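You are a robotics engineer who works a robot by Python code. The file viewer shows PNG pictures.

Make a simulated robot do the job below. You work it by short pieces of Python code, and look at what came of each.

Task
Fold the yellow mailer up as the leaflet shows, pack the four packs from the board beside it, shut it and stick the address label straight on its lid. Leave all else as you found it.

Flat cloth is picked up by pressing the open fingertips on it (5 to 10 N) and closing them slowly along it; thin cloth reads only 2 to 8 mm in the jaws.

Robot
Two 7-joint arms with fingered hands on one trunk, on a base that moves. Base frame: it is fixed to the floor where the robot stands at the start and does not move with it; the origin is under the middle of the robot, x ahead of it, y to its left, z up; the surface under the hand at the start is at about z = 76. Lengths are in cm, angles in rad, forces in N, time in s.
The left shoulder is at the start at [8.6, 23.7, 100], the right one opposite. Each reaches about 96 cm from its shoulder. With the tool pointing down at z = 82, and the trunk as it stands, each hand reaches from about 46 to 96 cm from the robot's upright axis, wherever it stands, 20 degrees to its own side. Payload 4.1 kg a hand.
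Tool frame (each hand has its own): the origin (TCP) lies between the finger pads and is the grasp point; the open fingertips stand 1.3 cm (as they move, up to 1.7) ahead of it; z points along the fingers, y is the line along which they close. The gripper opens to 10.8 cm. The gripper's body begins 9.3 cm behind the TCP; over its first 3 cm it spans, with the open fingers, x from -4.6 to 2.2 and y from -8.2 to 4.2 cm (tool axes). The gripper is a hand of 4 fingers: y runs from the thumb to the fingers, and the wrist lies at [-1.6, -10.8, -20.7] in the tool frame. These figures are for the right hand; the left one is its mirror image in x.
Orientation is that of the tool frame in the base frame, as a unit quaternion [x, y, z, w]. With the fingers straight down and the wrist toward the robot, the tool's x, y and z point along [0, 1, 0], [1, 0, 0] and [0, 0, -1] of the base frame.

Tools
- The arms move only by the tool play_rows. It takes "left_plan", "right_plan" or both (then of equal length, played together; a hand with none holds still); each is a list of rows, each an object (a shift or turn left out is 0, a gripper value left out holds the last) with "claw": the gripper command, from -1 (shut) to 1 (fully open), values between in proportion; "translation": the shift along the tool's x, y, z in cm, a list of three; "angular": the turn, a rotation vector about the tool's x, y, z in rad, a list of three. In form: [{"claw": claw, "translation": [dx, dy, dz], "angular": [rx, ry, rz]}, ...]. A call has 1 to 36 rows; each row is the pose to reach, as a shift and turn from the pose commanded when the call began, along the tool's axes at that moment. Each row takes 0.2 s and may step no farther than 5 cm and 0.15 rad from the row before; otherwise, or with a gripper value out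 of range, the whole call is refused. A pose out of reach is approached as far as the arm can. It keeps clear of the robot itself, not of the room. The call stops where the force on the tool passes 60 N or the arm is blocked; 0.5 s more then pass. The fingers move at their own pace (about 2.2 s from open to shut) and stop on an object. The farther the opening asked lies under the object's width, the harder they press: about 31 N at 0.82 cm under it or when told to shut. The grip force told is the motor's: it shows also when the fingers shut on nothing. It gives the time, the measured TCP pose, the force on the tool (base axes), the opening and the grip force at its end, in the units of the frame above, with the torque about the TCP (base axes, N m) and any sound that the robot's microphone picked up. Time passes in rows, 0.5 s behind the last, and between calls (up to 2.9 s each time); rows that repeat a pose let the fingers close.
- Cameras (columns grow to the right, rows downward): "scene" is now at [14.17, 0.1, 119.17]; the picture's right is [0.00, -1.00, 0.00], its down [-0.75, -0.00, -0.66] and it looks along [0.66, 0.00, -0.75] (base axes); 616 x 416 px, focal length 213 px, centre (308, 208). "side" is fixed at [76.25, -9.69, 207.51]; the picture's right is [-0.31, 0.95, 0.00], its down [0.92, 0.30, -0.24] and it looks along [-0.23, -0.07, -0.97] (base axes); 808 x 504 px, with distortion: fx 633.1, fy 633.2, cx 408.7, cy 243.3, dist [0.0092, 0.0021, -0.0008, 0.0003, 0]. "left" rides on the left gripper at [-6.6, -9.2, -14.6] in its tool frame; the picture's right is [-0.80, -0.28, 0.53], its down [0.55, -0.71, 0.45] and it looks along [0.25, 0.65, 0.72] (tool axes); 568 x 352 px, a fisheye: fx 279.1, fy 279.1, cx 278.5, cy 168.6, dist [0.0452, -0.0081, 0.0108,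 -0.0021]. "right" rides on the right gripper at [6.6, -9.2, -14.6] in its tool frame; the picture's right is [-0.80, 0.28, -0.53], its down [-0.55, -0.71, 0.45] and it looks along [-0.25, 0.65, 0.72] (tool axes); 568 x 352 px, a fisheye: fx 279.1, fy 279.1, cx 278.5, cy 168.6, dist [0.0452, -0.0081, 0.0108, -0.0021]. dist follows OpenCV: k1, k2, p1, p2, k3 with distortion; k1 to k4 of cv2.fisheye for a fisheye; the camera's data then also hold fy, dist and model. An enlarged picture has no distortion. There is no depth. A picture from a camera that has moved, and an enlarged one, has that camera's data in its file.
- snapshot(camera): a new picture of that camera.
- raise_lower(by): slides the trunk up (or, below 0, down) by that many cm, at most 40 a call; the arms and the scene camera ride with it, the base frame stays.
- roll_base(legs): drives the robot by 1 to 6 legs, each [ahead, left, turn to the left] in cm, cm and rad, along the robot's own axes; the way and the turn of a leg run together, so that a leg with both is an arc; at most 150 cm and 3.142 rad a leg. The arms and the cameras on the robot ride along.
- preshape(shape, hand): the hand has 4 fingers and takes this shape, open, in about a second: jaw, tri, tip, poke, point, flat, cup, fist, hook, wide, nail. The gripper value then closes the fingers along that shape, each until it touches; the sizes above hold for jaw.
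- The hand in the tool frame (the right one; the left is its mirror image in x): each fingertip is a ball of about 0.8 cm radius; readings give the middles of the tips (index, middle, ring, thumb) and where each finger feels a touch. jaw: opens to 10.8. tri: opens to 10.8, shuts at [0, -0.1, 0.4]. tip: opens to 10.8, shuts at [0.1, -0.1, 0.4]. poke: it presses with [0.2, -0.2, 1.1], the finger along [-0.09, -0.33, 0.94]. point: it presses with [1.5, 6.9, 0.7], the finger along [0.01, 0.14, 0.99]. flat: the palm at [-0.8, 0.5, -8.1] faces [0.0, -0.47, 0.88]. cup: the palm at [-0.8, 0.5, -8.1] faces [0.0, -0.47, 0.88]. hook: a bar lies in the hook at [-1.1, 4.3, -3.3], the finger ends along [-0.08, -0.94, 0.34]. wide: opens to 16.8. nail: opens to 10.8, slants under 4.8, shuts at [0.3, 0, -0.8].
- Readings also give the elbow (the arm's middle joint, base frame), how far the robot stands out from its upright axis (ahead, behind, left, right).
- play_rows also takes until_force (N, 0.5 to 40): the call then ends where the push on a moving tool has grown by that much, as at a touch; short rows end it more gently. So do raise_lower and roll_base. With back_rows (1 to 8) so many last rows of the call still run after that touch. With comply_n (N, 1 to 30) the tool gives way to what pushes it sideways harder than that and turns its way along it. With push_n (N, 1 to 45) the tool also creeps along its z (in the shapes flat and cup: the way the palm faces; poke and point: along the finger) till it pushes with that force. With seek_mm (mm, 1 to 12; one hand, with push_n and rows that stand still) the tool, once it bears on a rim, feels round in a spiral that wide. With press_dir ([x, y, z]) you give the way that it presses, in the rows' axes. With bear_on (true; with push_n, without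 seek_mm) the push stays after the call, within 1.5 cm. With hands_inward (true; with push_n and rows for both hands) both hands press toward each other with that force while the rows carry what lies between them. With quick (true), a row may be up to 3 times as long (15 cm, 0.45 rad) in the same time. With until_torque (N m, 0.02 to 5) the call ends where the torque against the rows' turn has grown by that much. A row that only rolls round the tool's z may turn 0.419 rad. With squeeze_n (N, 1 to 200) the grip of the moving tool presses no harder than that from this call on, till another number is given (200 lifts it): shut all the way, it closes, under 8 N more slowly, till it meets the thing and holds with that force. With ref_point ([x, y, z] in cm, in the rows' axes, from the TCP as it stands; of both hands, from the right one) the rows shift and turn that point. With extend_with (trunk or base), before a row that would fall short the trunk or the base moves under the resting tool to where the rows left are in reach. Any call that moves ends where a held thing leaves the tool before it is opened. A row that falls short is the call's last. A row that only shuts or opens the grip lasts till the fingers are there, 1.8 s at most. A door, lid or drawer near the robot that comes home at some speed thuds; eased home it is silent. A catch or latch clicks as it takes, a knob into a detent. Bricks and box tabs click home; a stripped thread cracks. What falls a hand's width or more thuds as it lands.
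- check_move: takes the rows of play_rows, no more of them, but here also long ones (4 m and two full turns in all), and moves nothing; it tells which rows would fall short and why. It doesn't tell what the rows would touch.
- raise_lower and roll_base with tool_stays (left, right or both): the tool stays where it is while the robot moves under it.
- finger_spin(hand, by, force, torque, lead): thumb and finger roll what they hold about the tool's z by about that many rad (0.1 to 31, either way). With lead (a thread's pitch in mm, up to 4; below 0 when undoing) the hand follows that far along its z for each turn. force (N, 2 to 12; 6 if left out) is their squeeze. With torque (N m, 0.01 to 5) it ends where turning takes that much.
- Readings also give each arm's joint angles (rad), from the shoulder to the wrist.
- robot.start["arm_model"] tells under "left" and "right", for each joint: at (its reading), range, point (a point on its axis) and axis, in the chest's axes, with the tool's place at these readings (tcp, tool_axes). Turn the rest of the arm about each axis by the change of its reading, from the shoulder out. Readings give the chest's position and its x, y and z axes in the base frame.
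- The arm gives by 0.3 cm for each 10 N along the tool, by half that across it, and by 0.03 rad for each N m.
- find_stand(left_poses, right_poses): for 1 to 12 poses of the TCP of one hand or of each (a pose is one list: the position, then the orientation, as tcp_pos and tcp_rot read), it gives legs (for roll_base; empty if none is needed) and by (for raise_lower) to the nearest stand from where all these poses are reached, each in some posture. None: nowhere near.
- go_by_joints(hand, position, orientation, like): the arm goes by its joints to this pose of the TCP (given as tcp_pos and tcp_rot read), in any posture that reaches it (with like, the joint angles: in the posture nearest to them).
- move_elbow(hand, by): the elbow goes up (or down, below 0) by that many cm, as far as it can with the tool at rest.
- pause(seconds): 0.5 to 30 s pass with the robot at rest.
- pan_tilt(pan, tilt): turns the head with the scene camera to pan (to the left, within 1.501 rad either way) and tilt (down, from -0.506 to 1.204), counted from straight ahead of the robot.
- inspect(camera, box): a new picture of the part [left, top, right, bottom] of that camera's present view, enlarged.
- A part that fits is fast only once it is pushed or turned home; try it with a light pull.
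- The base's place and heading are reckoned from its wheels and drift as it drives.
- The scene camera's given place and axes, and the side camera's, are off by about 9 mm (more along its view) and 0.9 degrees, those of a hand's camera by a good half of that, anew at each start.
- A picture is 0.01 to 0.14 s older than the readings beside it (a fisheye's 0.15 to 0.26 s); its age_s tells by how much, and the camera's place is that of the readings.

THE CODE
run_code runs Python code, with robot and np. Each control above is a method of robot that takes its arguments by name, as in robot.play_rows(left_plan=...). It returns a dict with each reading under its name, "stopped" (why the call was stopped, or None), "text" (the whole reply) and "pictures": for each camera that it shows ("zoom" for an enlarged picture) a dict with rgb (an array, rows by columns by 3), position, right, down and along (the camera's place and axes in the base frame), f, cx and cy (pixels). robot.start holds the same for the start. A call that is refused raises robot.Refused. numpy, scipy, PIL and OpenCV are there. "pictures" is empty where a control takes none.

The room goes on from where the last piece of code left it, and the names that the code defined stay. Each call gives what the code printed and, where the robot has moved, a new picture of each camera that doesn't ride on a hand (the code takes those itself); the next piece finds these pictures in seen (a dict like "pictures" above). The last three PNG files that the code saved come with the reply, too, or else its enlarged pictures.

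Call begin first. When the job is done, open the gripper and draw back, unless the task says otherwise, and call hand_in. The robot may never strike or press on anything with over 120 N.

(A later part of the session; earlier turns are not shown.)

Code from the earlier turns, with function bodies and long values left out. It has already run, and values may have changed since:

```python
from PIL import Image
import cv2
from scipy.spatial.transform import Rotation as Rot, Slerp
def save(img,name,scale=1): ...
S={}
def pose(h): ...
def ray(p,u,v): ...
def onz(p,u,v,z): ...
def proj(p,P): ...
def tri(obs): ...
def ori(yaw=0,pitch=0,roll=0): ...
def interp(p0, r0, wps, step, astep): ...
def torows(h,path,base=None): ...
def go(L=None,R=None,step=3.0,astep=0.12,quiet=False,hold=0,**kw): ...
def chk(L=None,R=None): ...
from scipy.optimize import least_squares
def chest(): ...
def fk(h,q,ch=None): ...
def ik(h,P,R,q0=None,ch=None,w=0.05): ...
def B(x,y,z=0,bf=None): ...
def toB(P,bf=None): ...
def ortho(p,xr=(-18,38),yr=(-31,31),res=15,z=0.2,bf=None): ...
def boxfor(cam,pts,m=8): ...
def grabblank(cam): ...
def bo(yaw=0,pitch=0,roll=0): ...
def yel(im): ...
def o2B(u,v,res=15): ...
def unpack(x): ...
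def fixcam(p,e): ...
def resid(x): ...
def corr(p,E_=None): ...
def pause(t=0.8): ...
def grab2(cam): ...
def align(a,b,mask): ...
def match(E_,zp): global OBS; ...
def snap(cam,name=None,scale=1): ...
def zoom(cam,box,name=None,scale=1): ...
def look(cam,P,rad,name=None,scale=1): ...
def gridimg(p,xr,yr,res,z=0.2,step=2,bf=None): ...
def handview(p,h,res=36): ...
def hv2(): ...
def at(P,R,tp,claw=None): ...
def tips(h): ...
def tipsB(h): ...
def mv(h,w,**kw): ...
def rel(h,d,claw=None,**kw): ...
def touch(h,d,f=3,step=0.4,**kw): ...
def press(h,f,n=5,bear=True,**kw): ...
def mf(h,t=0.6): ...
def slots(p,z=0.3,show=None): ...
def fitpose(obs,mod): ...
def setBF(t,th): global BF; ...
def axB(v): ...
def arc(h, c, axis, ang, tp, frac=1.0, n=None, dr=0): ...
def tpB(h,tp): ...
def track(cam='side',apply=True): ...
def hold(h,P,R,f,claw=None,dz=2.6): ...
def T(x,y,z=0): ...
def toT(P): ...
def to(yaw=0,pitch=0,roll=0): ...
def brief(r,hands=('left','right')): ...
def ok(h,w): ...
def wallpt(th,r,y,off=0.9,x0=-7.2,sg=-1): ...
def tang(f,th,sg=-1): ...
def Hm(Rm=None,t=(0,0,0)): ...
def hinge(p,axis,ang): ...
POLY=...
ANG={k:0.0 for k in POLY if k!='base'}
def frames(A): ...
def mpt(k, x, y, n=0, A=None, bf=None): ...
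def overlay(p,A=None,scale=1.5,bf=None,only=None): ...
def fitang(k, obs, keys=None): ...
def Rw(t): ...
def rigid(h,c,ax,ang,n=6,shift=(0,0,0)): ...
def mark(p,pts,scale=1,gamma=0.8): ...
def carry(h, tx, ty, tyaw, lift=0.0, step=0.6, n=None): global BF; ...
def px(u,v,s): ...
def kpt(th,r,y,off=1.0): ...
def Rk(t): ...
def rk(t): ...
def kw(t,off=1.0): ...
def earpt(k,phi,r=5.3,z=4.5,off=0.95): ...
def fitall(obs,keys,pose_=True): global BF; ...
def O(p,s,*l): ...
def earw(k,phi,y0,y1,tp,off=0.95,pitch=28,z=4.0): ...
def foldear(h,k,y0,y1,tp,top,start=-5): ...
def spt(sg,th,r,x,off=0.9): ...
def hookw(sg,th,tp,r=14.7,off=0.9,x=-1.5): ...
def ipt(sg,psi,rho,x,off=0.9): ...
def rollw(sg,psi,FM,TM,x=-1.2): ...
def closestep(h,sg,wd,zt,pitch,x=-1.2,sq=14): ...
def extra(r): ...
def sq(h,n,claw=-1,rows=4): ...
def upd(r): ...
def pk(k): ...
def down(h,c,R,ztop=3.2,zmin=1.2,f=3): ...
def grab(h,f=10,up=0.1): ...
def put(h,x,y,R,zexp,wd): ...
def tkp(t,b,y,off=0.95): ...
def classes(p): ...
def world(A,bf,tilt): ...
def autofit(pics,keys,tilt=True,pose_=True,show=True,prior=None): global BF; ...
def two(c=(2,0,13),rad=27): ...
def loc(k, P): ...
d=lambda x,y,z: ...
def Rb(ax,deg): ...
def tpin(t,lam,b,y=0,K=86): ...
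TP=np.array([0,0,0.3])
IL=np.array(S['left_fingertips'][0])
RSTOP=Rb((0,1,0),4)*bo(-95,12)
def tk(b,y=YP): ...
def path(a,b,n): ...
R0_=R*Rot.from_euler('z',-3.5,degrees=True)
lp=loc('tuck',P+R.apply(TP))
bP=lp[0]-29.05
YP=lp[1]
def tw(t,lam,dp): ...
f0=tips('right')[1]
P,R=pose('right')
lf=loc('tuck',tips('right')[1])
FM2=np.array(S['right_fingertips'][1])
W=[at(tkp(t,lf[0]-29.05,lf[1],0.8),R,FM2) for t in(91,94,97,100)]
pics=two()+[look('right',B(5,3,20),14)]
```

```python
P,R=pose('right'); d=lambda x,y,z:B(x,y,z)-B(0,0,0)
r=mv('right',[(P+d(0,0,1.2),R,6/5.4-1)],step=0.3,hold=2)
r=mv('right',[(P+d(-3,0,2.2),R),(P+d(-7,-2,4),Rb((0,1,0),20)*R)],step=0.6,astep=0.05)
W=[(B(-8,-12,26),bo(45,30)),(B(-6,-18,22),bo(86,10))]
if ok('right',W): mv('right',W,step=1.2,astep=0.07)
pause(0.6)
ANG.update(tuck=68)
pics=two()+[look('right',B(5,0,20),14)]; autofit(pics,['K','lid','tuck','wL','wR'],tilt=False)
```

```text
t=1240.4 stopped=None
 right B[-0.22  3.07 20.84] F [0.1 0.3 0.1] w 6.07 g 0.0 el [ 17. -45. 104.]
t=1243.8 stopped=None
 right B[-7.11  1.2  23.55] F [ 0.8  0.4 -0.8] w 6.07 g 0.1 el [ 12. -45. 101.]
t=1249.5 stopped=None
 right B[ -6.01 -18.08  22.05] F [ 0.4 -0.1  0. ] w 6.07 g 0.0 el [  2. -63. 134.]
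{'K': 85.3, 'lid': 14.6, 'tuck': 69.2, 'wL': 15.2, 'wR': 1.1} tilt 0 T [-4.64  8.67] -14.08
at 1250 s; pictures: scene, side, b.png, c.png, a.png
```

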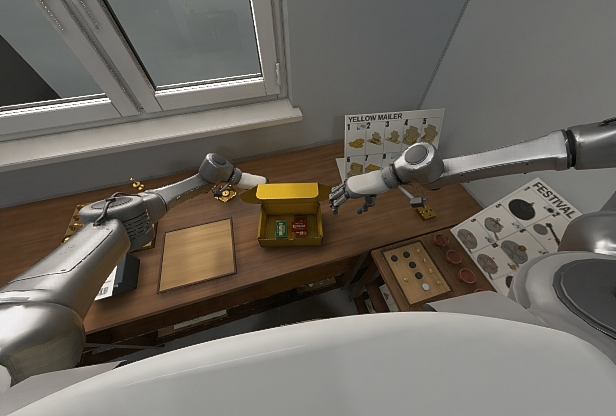

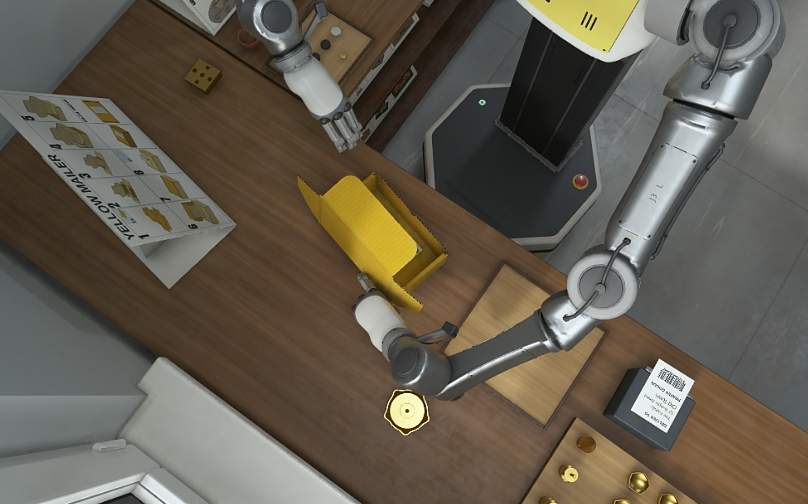

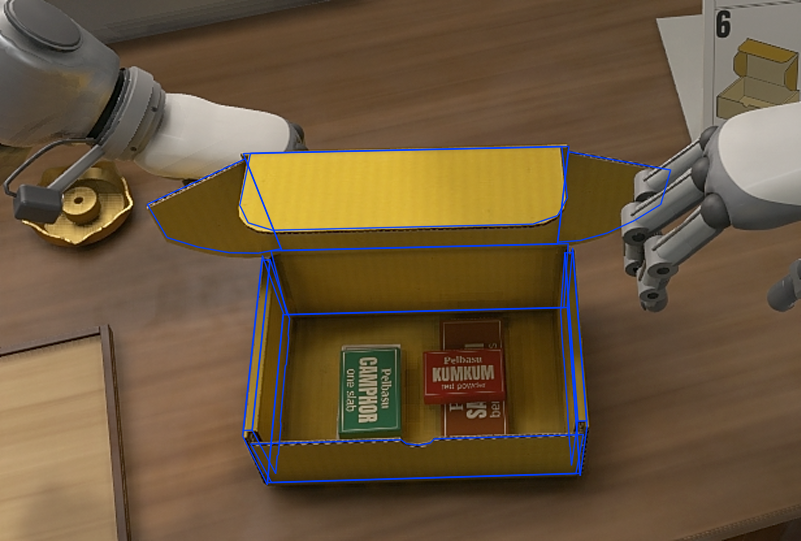

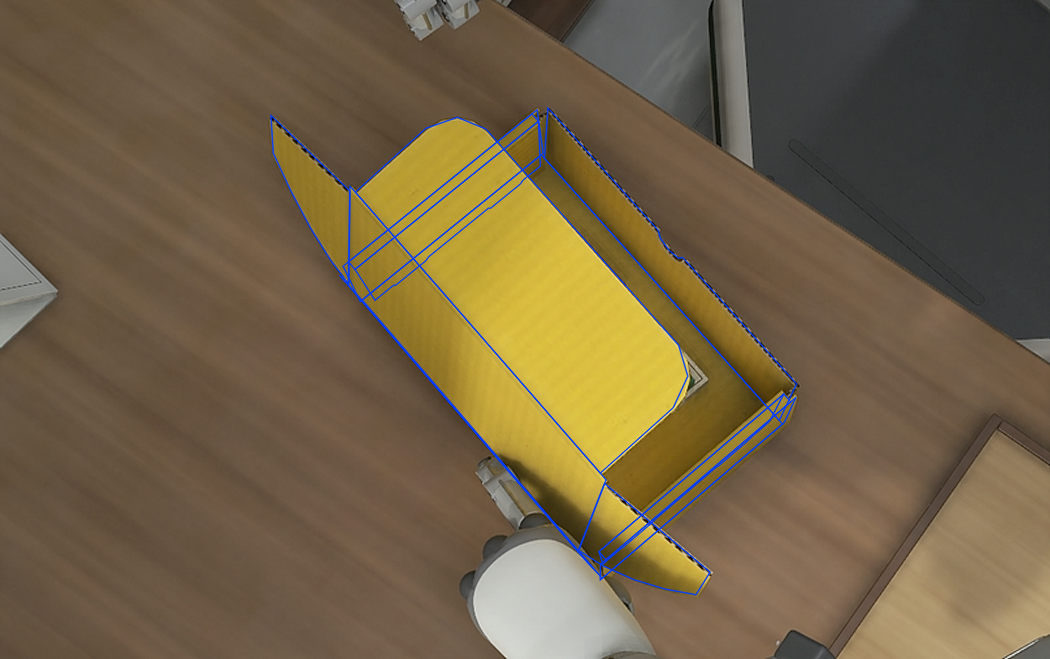

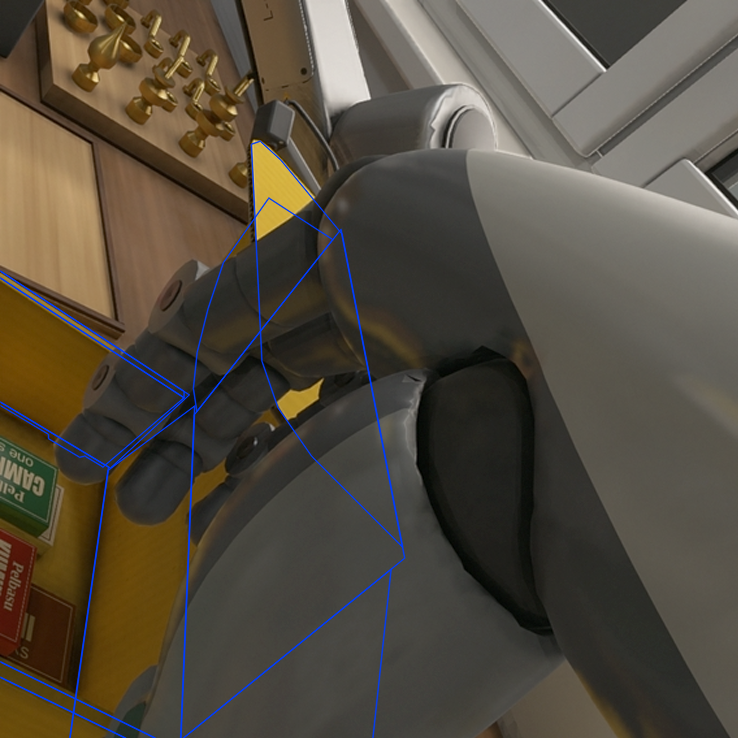

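```python
def pano(p,k,xr,yr,res=50):
    xs=np.arange(xr[1],xr[0],-1/res); ys=np.arange(yr[1],yr[0],-1/res); Xg,Yg=np.meshgrid(xs,ys,indexing='ij')
    o=mpt(k,0,0); ex=mpt(k,1,0)-o; ey=mpt(k,0,1)-o
    W=o+Xg.reshape(-1,1)*ex+Yg.reshape(-1,1)*ey; uv=proj(p,W).reshape(*Xg.shape,2).astype(np.float32)
    im=cv2.remap(p['rgb'],uv[...,0],uv[...,1],cv2.INTER_CUBIC); im=np.clip(255*(im/255.)**0.7,0,255).astype(np.uint8)
    q=np.array([[(yr[1]-y)*res,(xr[1]-x)*res] for x,y in POLY[k]]); cv2.polylines(im,[np.round(q).astype(np.int32)],True,(0,60,255),1,cv2.LINE_AA)
    return im
mv('right',[(B(-16,-14,12),bo(25,25))],step=1.2,astep=0.07) if ok('right',(B(-16,-14,12),bo(25,25))) else None
pause(0.6)
pr=look('right',B(6,-12,13),10); pr2=look('right',B(6,12,13),10); p2=look('scene',B(6,-12,13),10)
Image.fromarray(np.hstack([pano(pr,'wR',(13,30),(-19,-8),40),pano(pr2,'wL',(13,30),(8,19),40),pano(p2,'wR',(13,30),(-19,-8),40)])).save('a.png')
save(snap('right'),'b.png',1.5)
```

```text
t=1253.8 stopped=None
 right B[-16.04 -14.    12.07] F [-0.1 -0.8  0.1] w 6.07 g 0.1 el [ -1. -58. 110.]
at 1254 s; pictures: scene, side, a.png, b.png
```

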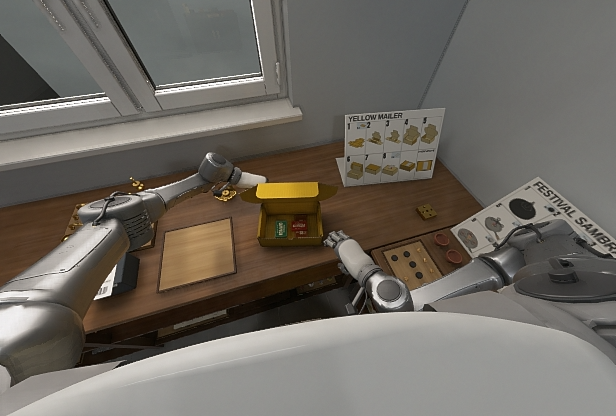

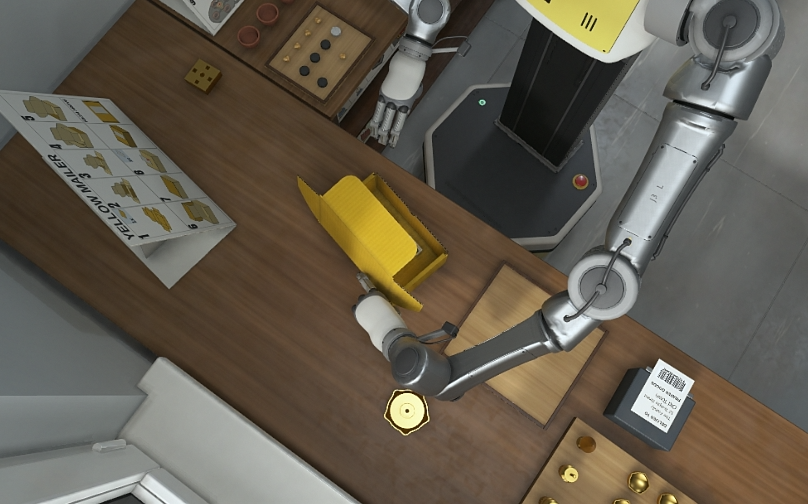

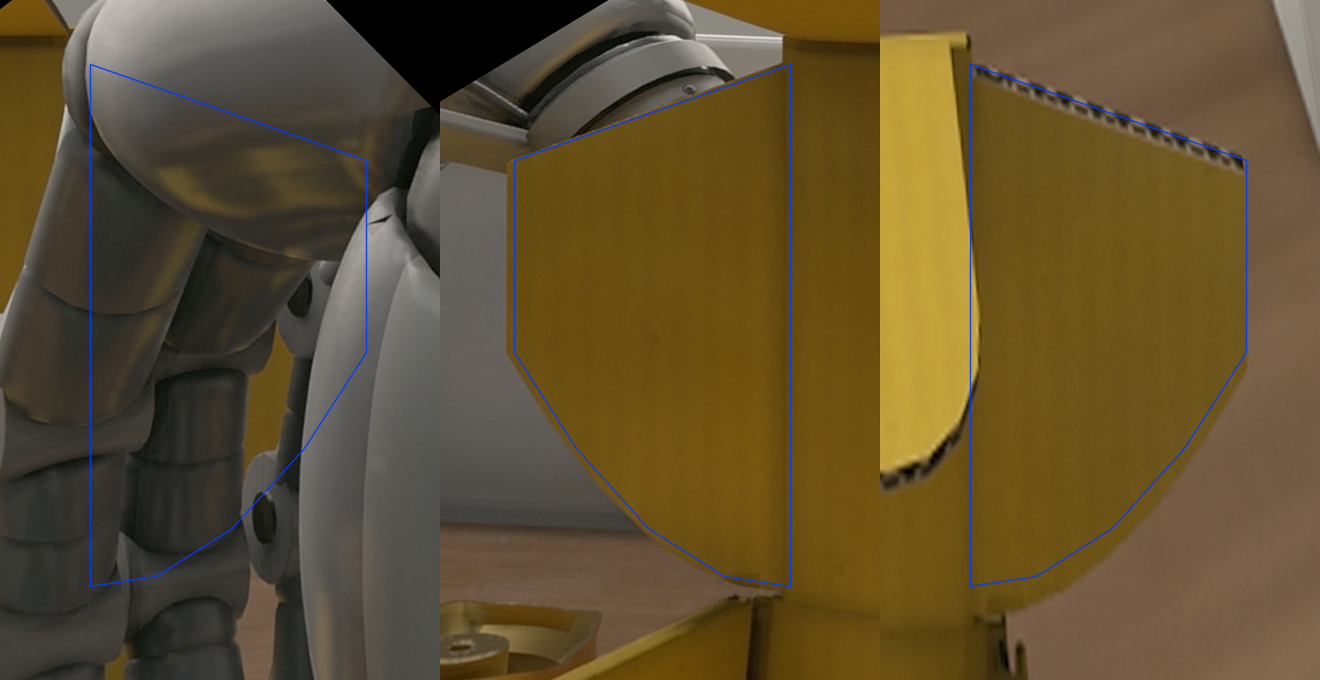

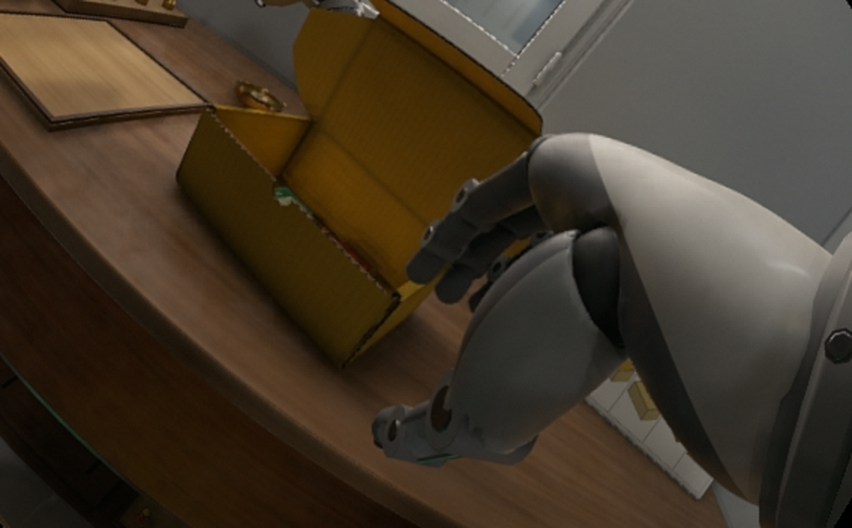

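```python
mv('left',[at(B(11.5,5,7),RSTOP,IL),at(B(11.5,14,14),RSTOP,IL)],step=0.8,quiet=True)
def fronthold(h,y,yaw,f=14):
    R=bo(yaw,6); W=[(B(-9,y*2,14),bo(yaw,10),3/5.4-1),(B(-7.7,y,11.5),R)]
    if not ok(h,W+[(B(-7.7,y,5.3),R)]): return False
    mv(h,W,step=1.0,astep=0.06,quiet=True)
    r=mv(h,(B(-7.65,y,5.3),R),step=0.6,until_force=4)
    if r['stopped']: return False
    r=upd(robot.play_rows(**{h+'_plan':[{'claw':-1}]*5},squeeze_n=28))
    r=upd(robot.play_rows(**{h+'_plan':[{}]*8},push_n=f,bear_on=True)); brief(r,(h,)); return True
print(fronthold('right',-3.5,5))
pause(0.6)
pics=two(); autofit(pics,['K','lid','F'],tilt=False)
```

```text
t=1265.5 stopped=None
 right B[-7.73 -3.63  5.24] F [-0.6 -0.7  0.7] w 3.14 g 0.1 el [ 11. -48. 103.]
t=1270.1 stopped=None
 right B[-7.57 -3.6   5.3 ] F [-4.9 -0.6 14. ] w 0.01 g 28.2 el [ 11. -48. 102.] touch [[0.9, 0.0, 0.41], [-0.82, -0.02, 0.42], [-2.64, -0.33, 0.0], [0.18, -0.38, 0.27]]
True
{'K': 83.8, 'lid': 16.1, 'F': 87.2} tilt 0 T [-5.03  8.77] -14.47
at 1271 s; pictures: scene, side, b.png, c.png
```

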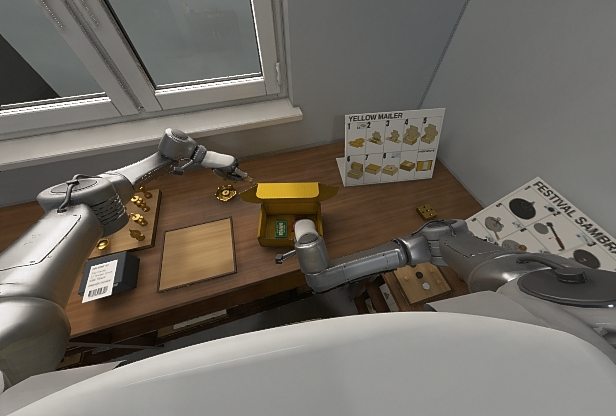

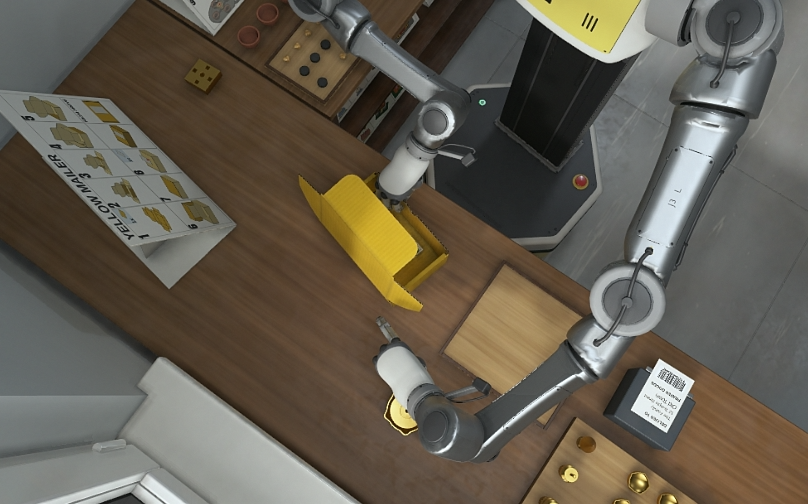

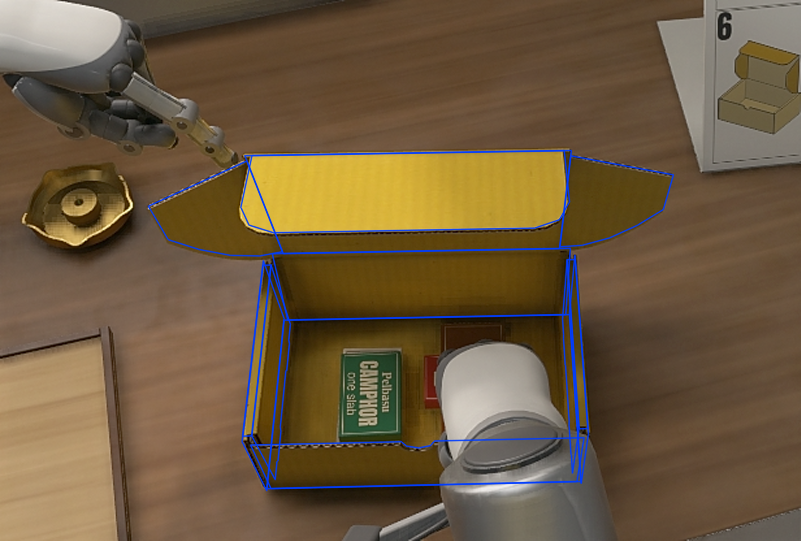

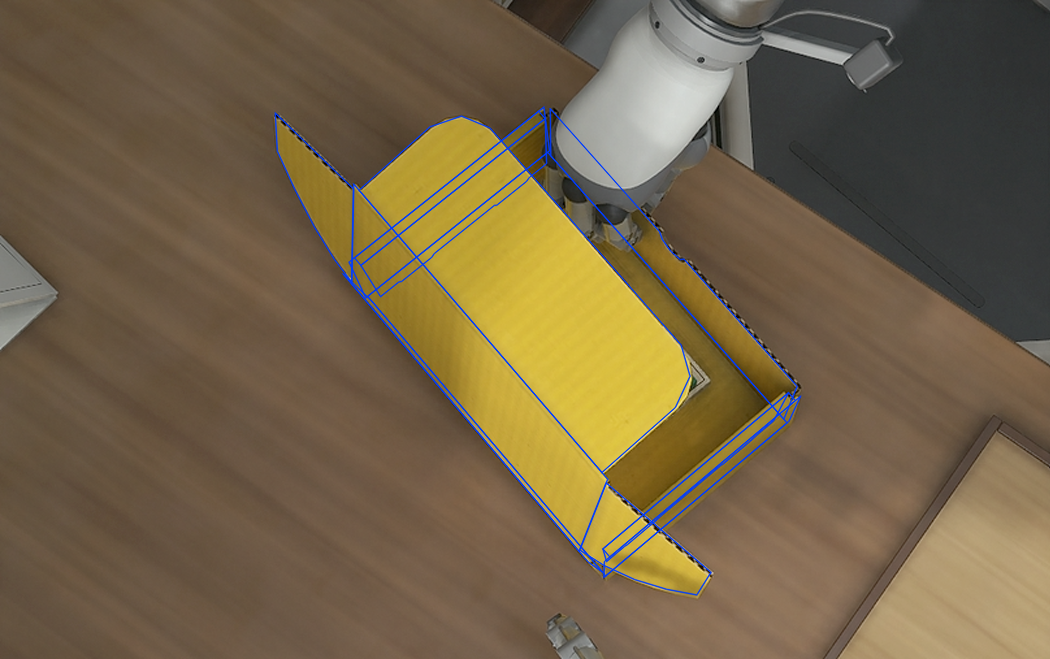

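```python
def wgp(sg,w,s=7.5,dd=6.0,off=0.9):
    A=dict(ANG); k='wL' if sg>0 else 'wR'; A[k]=w; return mpt(k,15.05+s,sg*(10.25+dd),-off,A)
RW=bo(-82,28)
W=[at(wgp(1,-5,off=2)+d(0,2,1),RW,IL),at(wgp(1,10),RW,IL)]
W2=[at(wgp(1,w),RW,IL) for w in np.arange(15,66,5)]
print(ok('left',W+W2[::3]+[at(wgp(1,114),RW,IL)]))
mv('left',W,step=0.7,astep=0.05)
mv('left',W2,step=0.4)
print(mf('left'),mf('right'),S['left_touch'])
ANG['wL']=62
pics=two(); autofit(pics,['K','lid','wL'],tilt=False)
print(loc('wL',tips('left')[0]))
```

```text
True
t=1274.4 stopped=None
 left B[ 7.46 22.11 12.53] F [-0.3 -1.2 -0.3] w 10.35 g 0.0 el [ 49.  28. 113.]
t=1279.3 stopped=None
 left B[ 2.5  19.67 11.83] F [2.9 1.8 0. ] w 0.01 g 0.1 el [ 47.  33. 112.] touch [[-1.98, 7.43, 0.48], None, None, None]
[ 2.21  2.31 -0.04] [-4.99 -2.37 13.48] [[-2.03, 7.42, 0.46], None, None, None]
{'K': 83.3, 'lid': 23.2, 'wL': 61.4} tilt 0 T [-5.18  8.73] -14.8
[23.52 15.24 -1.1 ]
at 1280 s; pictures: scene, side, b.png, c.png
```

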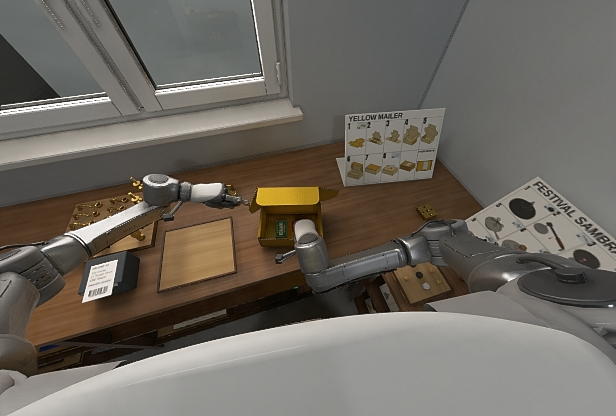

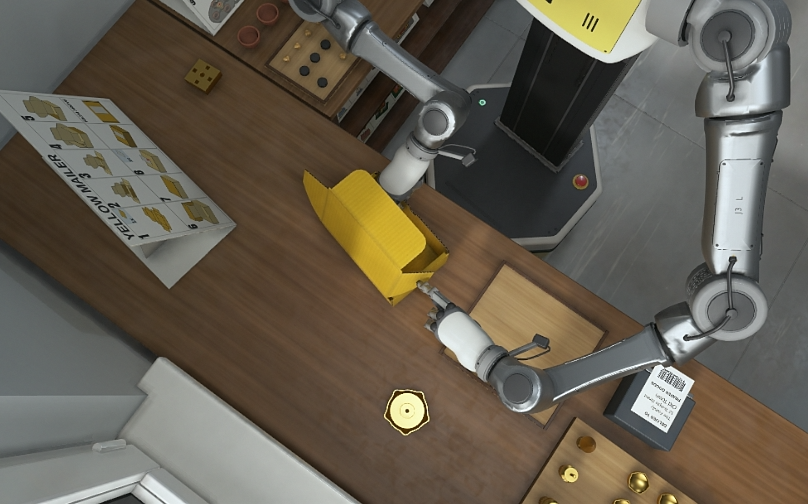

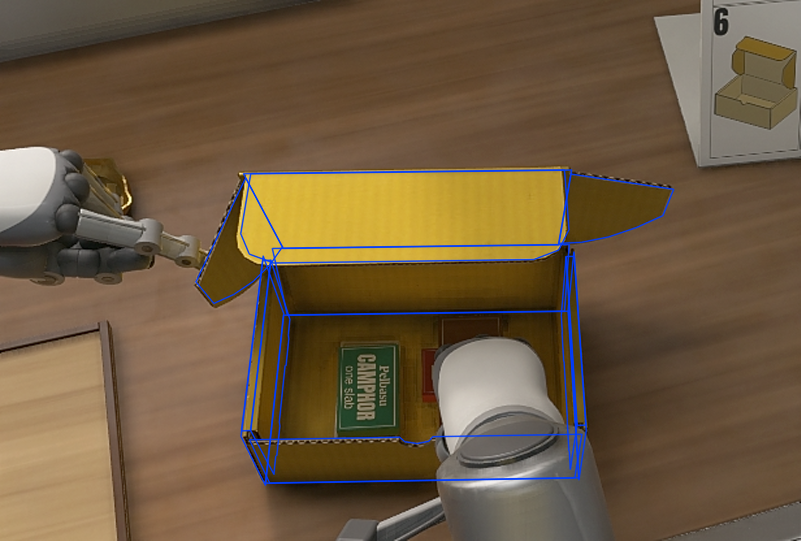

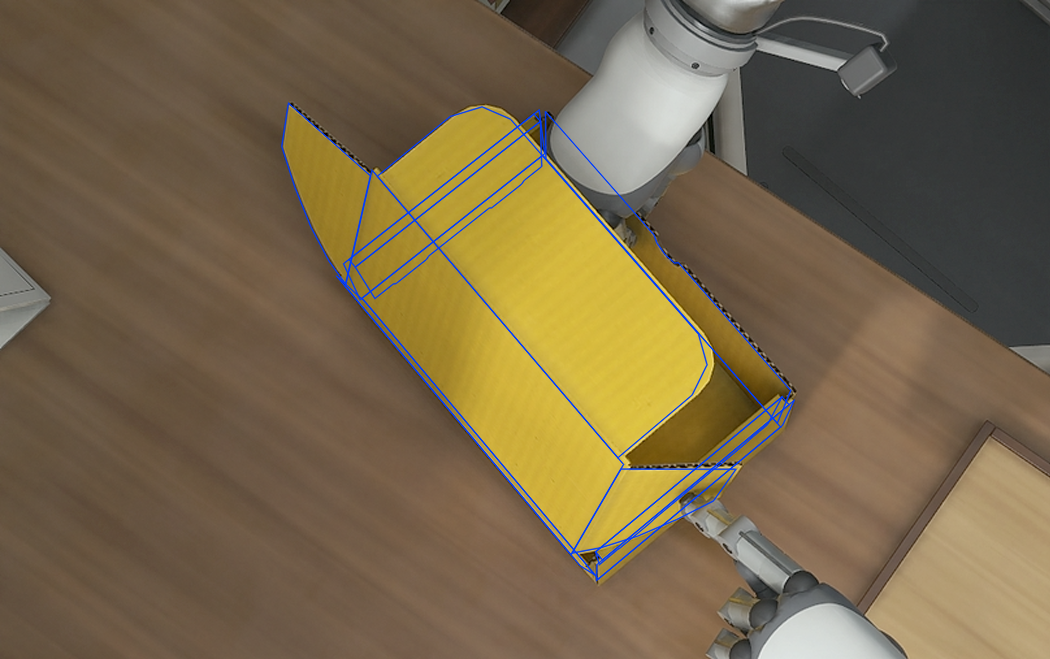

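```python
lw=loc('wL',tips('left')[0]); lid_now=ANG['lid']; W=[]
for i,w in enumerate(np.linspace(66,113,11)):
    ANG['lid']=np.interp(w,[61,90],[lid_now,16.5]); W.append(at(wgp(1,w,s=lw[0]-15.05,dd=5.1,off=1.0),RW,IL))
mv('left',W,step=0.35,until_force=8)
print(mf('left'),mf('right'),S['left_touch'])
ANG['wL']=110
pics=two()+[look('right',B(4,9,15),12)]; autofit(pics,['K','lid','wL','tuck'],tilt=False)
print(loc('wL',tips('left')[0]))
```

```text
t=1285.6 stopped=None
 left B[ 2.12 15.22 12.88] F [0.4 1.2 0.1] w 0.01 g 0.2 el [ 48.  31. 112.] touch [[-1.05, 7.65, 0.56], None, None, None]
[-0.44  1.64  0.06] [-1.2  -1.83 13.1 ] [[-1.11, 7.48, 0.58], None, None, None]
{'K': 83.7, 'lid': 15.2, 'wL': 107.2, 'tuck': 69.0} tilt 0 T [-4.97  8.85] -14.63
[24.08 15.79 -0.37]
at 1287 s; pictures: scene, side, b.png, c.png, a.png
```

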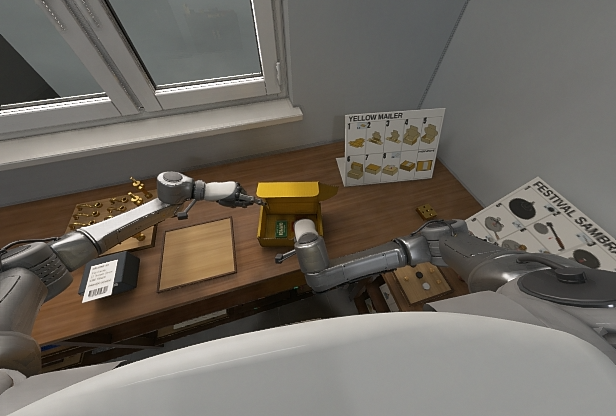

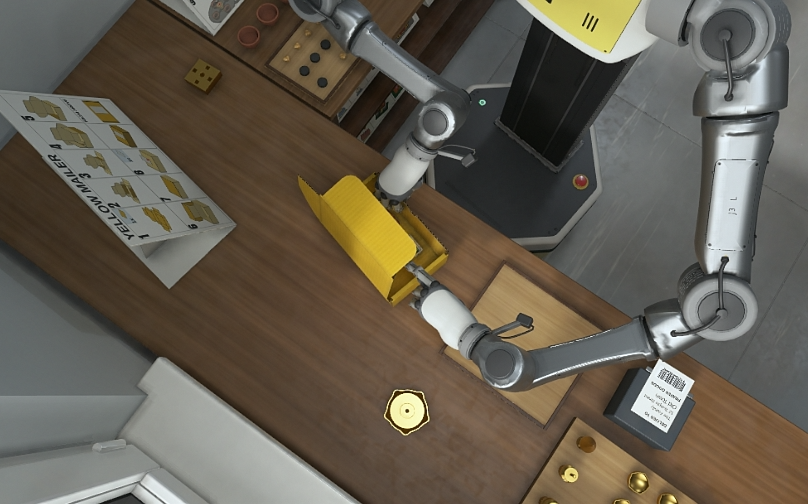

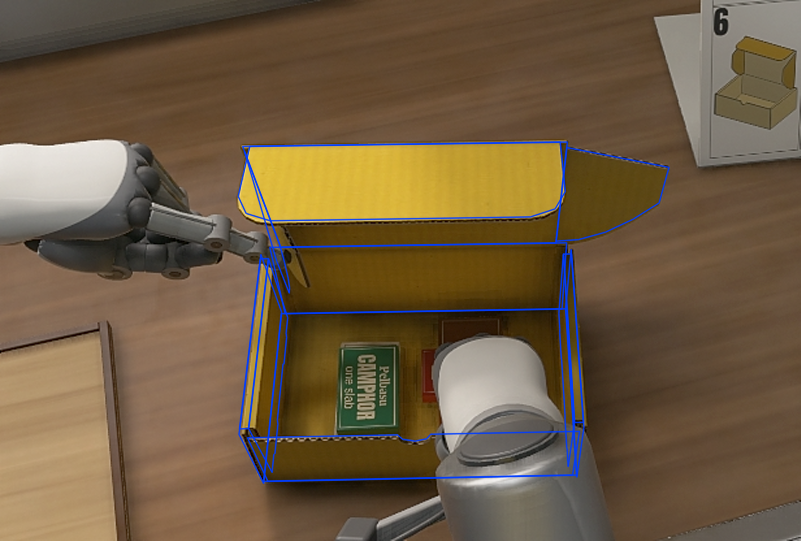

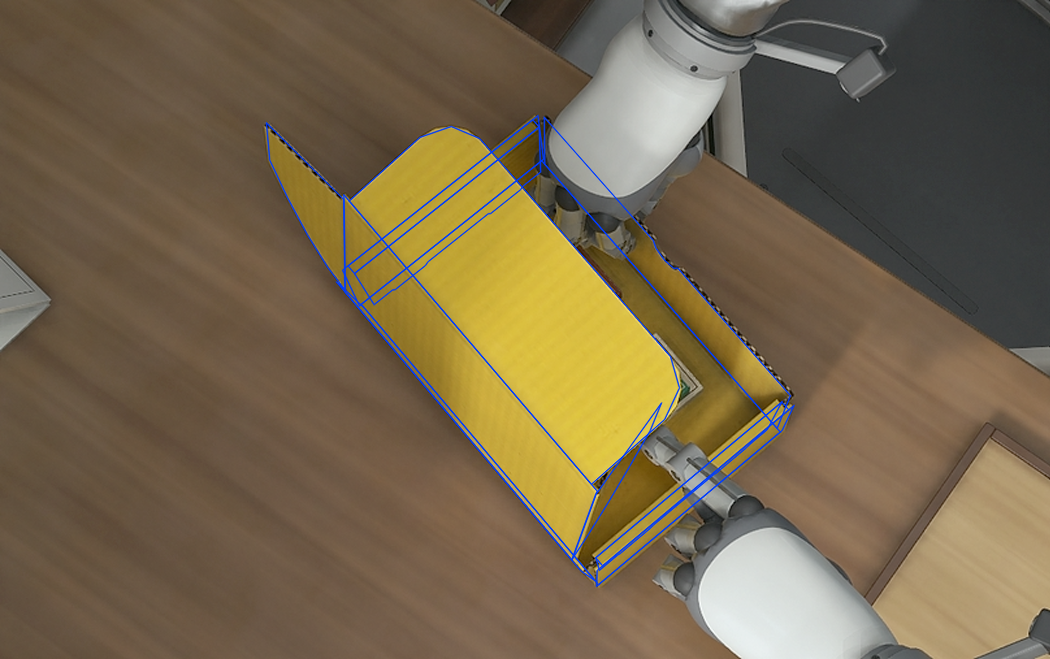

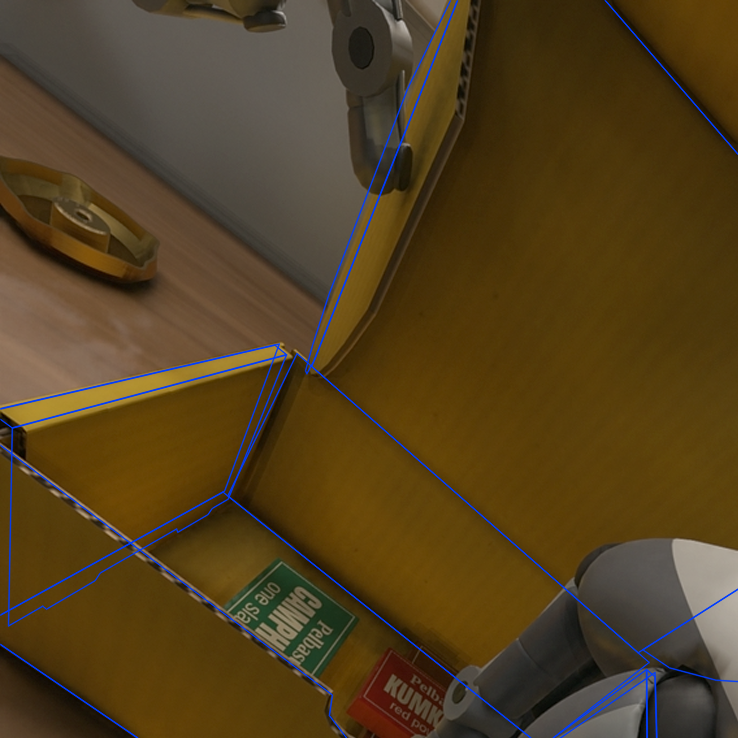

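```python
def fitang(k,obs):
    def f(a):
        A=dict(ANG); A[k]=a[0]; return np.concatenate([proj(p,mpt(kk,x,y,0,A))[0]-[u,v] for p,u,v,kk,x,y in obs])
    s=least_squares(f,[ANG[k]]); ANG[k]=float(s.x[0]); print(k,round(ANG[k],1),s.fun.round(1))
fitang('wL',O(pics[2],1.3,(462,113,'wL',21.2,17.15)))
P,R=pose('left')
mv('left',[(P+d(0,3,0),R),(P+d(0,7,2),R)],step=0.5)
pause(0.8)
ANG['wL']=84
pics=two()+[look('right',B(4,9,15),12)]; autofit(pics,['K','lid','wL','tuck'],tilt=False)
```

```text
wL 108.8 [-97.8 142.4]
t=1290.3 stopped=None
 left B[ 2.05 21.84 14.72] F [0.1 0.3 0.6] w 10.37 g 0.0 el [ 48.  34. 114.]
{'K': 83.8, 'lid': 13.8, 'wL': 83.3, 'tuck': 66.8} tilt 0 T [-4.95  8.86] -14.61
at 1291 s; pictures: scene, side, b.png, c.png, a.png
```

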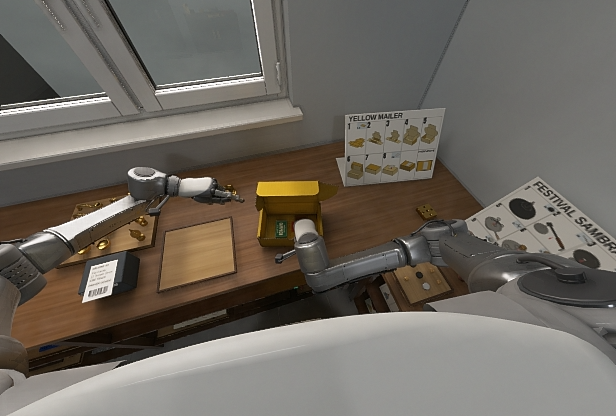

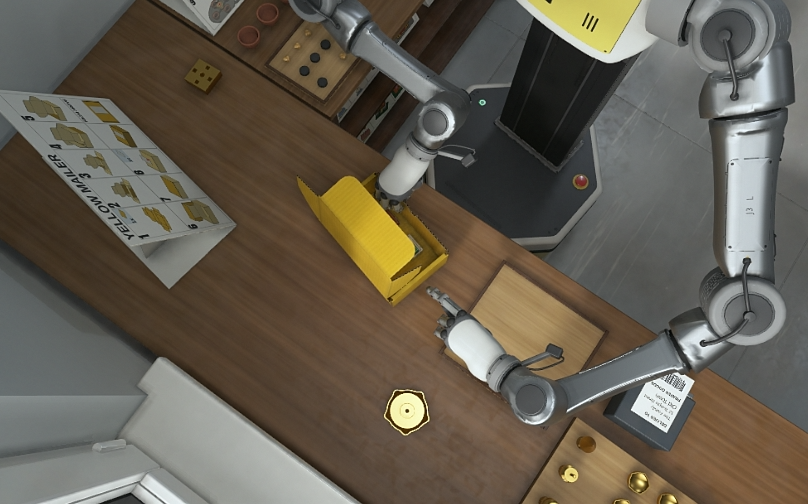

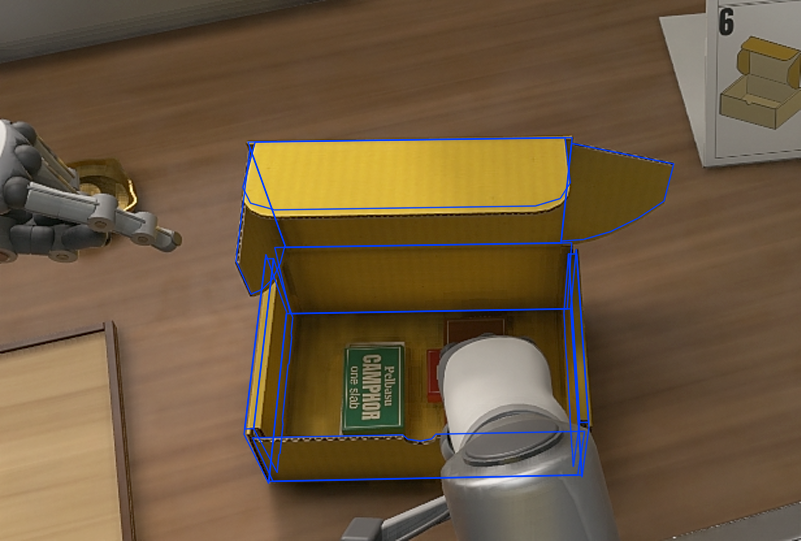

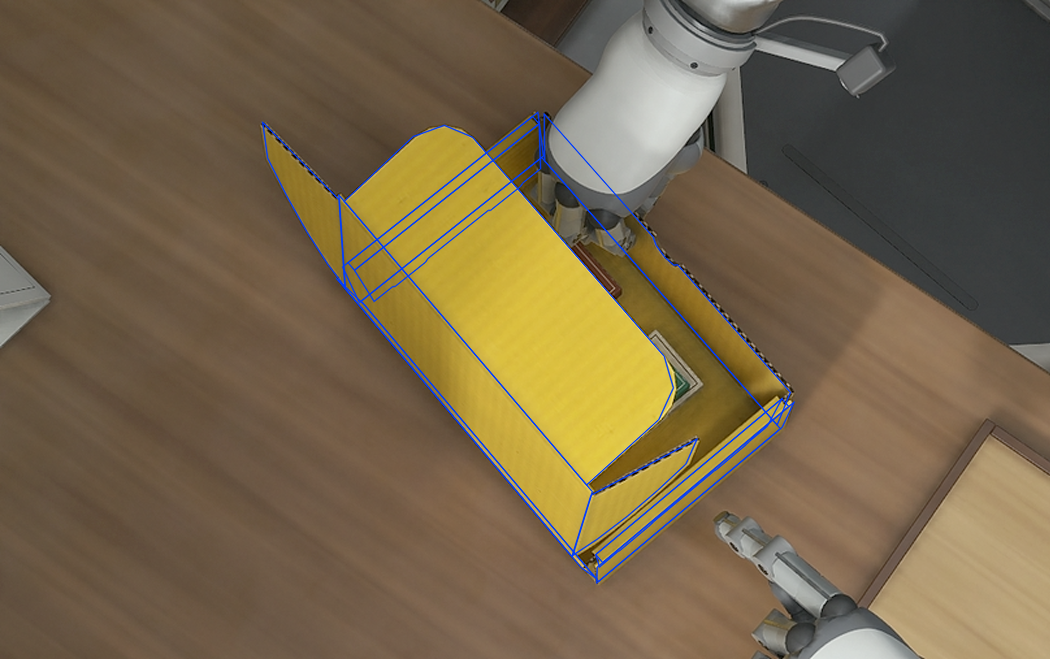

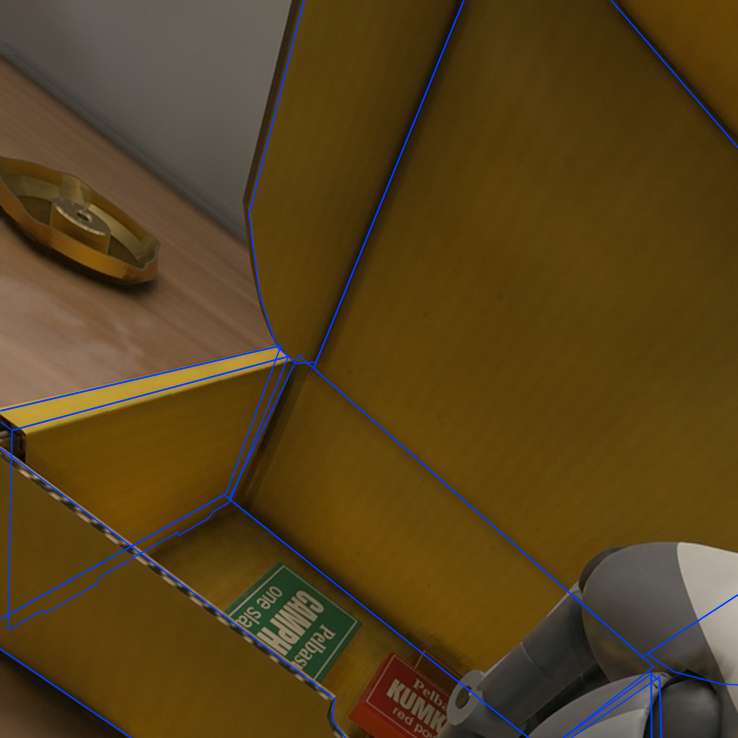

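```python
r=upd(robot.play_rows(right_plan=[{'claw':3.2/5.4-1}]*4)); print(mf('right'))
rel('right',(-0.3,0,7),step=0.8)
W=[(B(-12,-10,16),bo(35,10)),(B(-6,-24,18),bo(80,20))]
if ok('right',W): mv('right',W,step=1.2,astep=0.07)
r=upd(robot.preshape(shape='point',hand='right'))
W=[(B(-6,22,18),bo(-65,15))]
if ok('left',W): mv('left',W,step=1.2,astep=0.07)
r=upd(robot.preshape(shape='jaw',hand='left'))
pause(0.6)
pics=two(); autofit(pics,['K','lid','F','wL'],tilt=False)
print(ok('left',[(B(-11,14,16),bo(-35,10)),(B(-9,7,14),bo(-5,10)),(B(-7.7,3.5,5.3),bo(-5,6))]))
```

```text
[0.09 0.03 0.13]
t=1296.0 stopped=None
 right B[-7.38 -3.73 11.67] F [-0.4 -0.6  0.2] w 3.26 g 0.1 el [ 12. -48. 104.]
t=1300.8 stopped=None
 right B[ -6.07 -24.16  17.93] F [ 0.   0.  -0.5] w 3.26 g 0.1 el [ -8. -63. 126.]
t=1305.0 stopped=None
 left B[-6.19 22.09 17.89] F [ 0.3  0.3 -0.3] w 10.37 g 0.0 el [ 45.  43. 123.]
{'K': 83.4, 'lid': 14.2, 'F': 87.6, 'wL': 84.8} tilt 0 T [-5.01  8.82] -14.53
True
at 1307 s; pictures: scene, side, b.png, c.png
```

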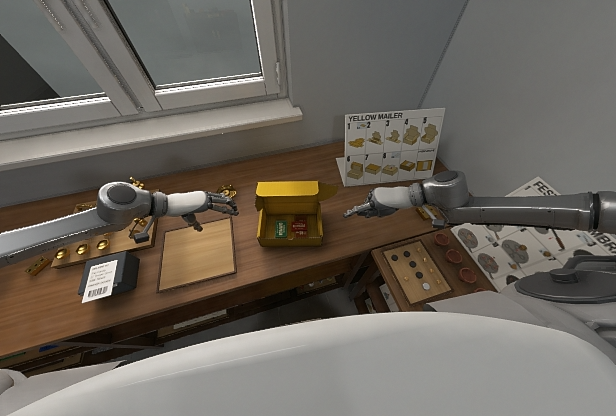

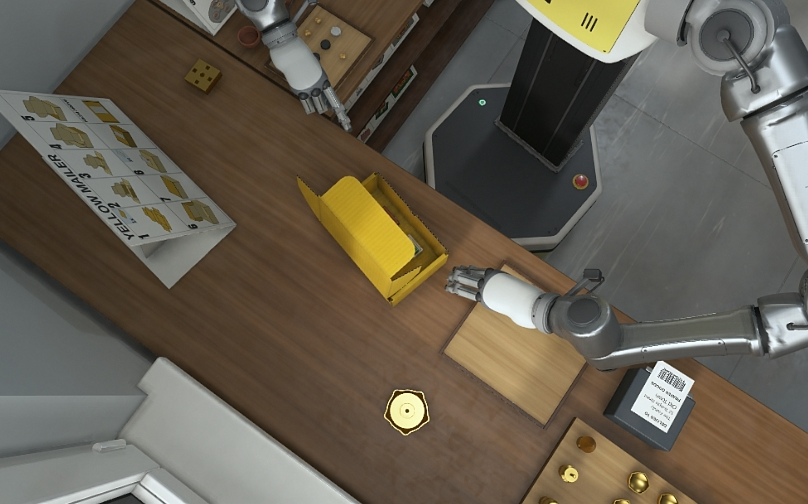

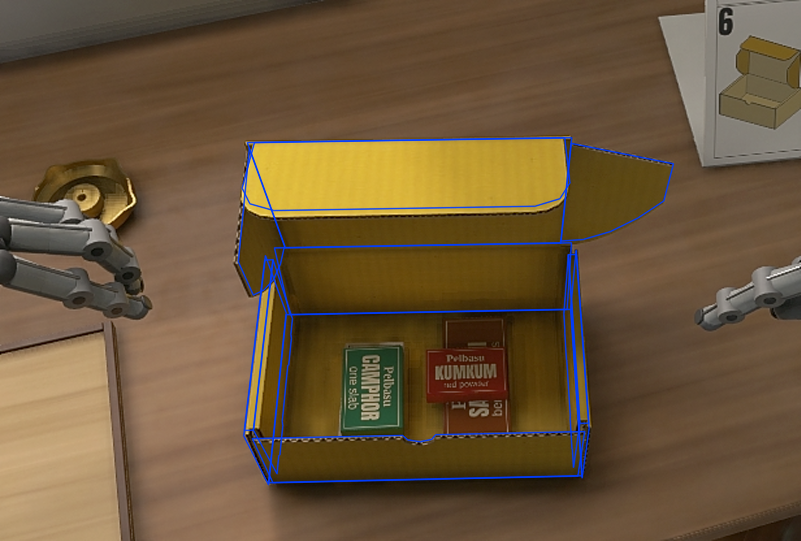

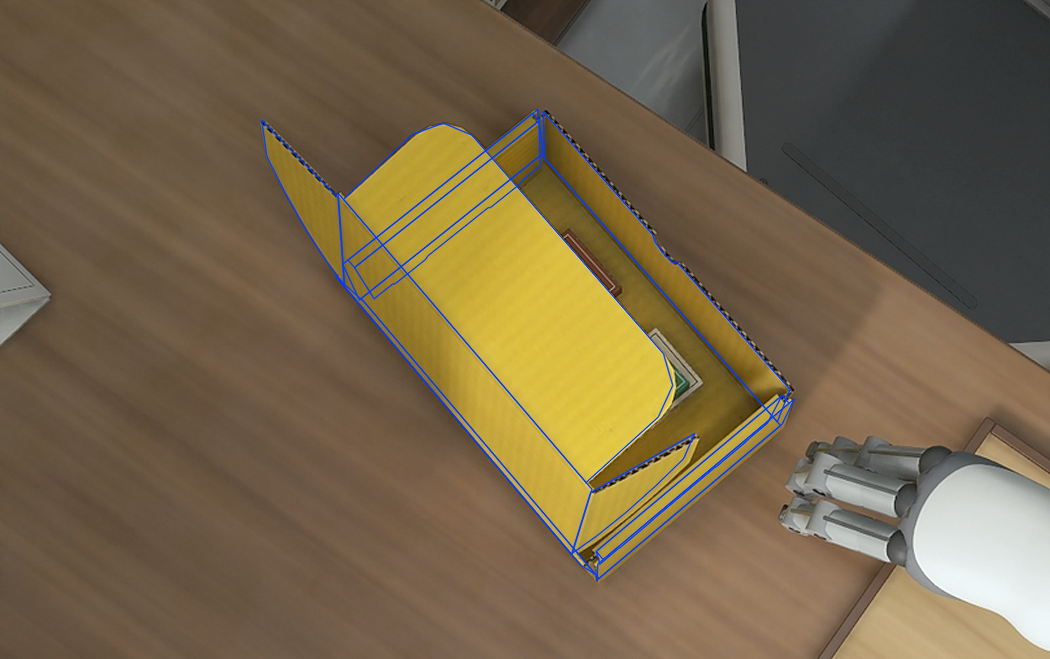

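```python
mv('left',[(B(-11,15,17),bo(-35,10),3/5.4-1)],step=1.2,astep=0.07,quiet=True)
print(fronthold('left',3.5,-5))
pause(0.6); IR=np.array(S['right_fingertips'][0]); print(IR)
pics=two(); autofit(pics,['K','lid'],tilt=False,show=False)
RW=bo(82,28)
W=[at(wgp(-1,0,dd=11,off=1.5)+d(0,0,1),RW,IR),at(wgp(-1,0,off=2),RW,IR),at(wgp(-1,0),RW,IR)]
W2=[at(wgp(-1,w,dd=np.interp(w,[0,60],[6.0,5.6])),RW,IR) for w in np.arange(5,66,5)]
if ok('right',W+W2[::3]+[at(wgp(-1,114),RW,IR)]):
    mv('right',W,step=0.7,astep=0.05)
    mv('right',W2,step=0.4,until_force=8)
    print(mf('right'),mf('left'),S['right_touch'])
    ANG['wR']=60; ANG['lid']+=7
    pics=two(); autofit(pics,['K','lid','wR'],tilt=False)
    print(loc('wR',tips('right')[0]))
```

```text
t=1315.6 stopped=None
 left B[-7.56  3.68  5.32] F [-0.2  1.  -0.3] w 3.08 g 0.1 el [ 52.  17. 116.]
t=1320.8 stopped=None
 left B[-7.4   3.46  5.11] F [-0.8  3.4 14.5] w 0.02 g 27.7 el [ 52.  16. 116.] touch [[-1.04, 0.07, 0.39], [1.04, -0.1, 0.23], [2.74, -0.2, -0.09], [0.0, -0.26, 0.14]]
True
[ 1.5   6.82 -0.04]
{'K': 83.2, 'lid': 15.0} tilt 0 T [-5.27  8.92] -14.01
t=1329.5 stopped=None
 right B[  8.57 -22.28  12.32] F [ 0.6 -0.1  0.4] w 0.00 g 0.1 el [  3. -60. 117.]
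  >> ["stopped in row 26 (right hand): the force on the tool changed by as much as was asked; the commanded pose now lies on the row's line, as far along as the tool got"]
t=1335.3 stopped=stopped in row 26 (right hand): the force on the tool changed by as much as was asked; the commanded pose now 
 right B[  3.46 -19.96  11.68] F [-0.1 -5.   1.5] w 0.00 g 0.1 el [ -1. -60. 116.] touch [[2.22, 7.31, 0.62], None, None, None]
[ 2.79 -3.24  0.96] [-3.52  1.12 13.11] [[1.98, 7.4, 0.54], None, None, None]
{'K': 93.4, 'lid': 19.9, 'wR': 28.6} tilt 0 T [-5.08  8.89] -13.92
[ 22.97 -13.93  -0.86]
at 1336 s; pictures: scene, side, b.png, c.png
```

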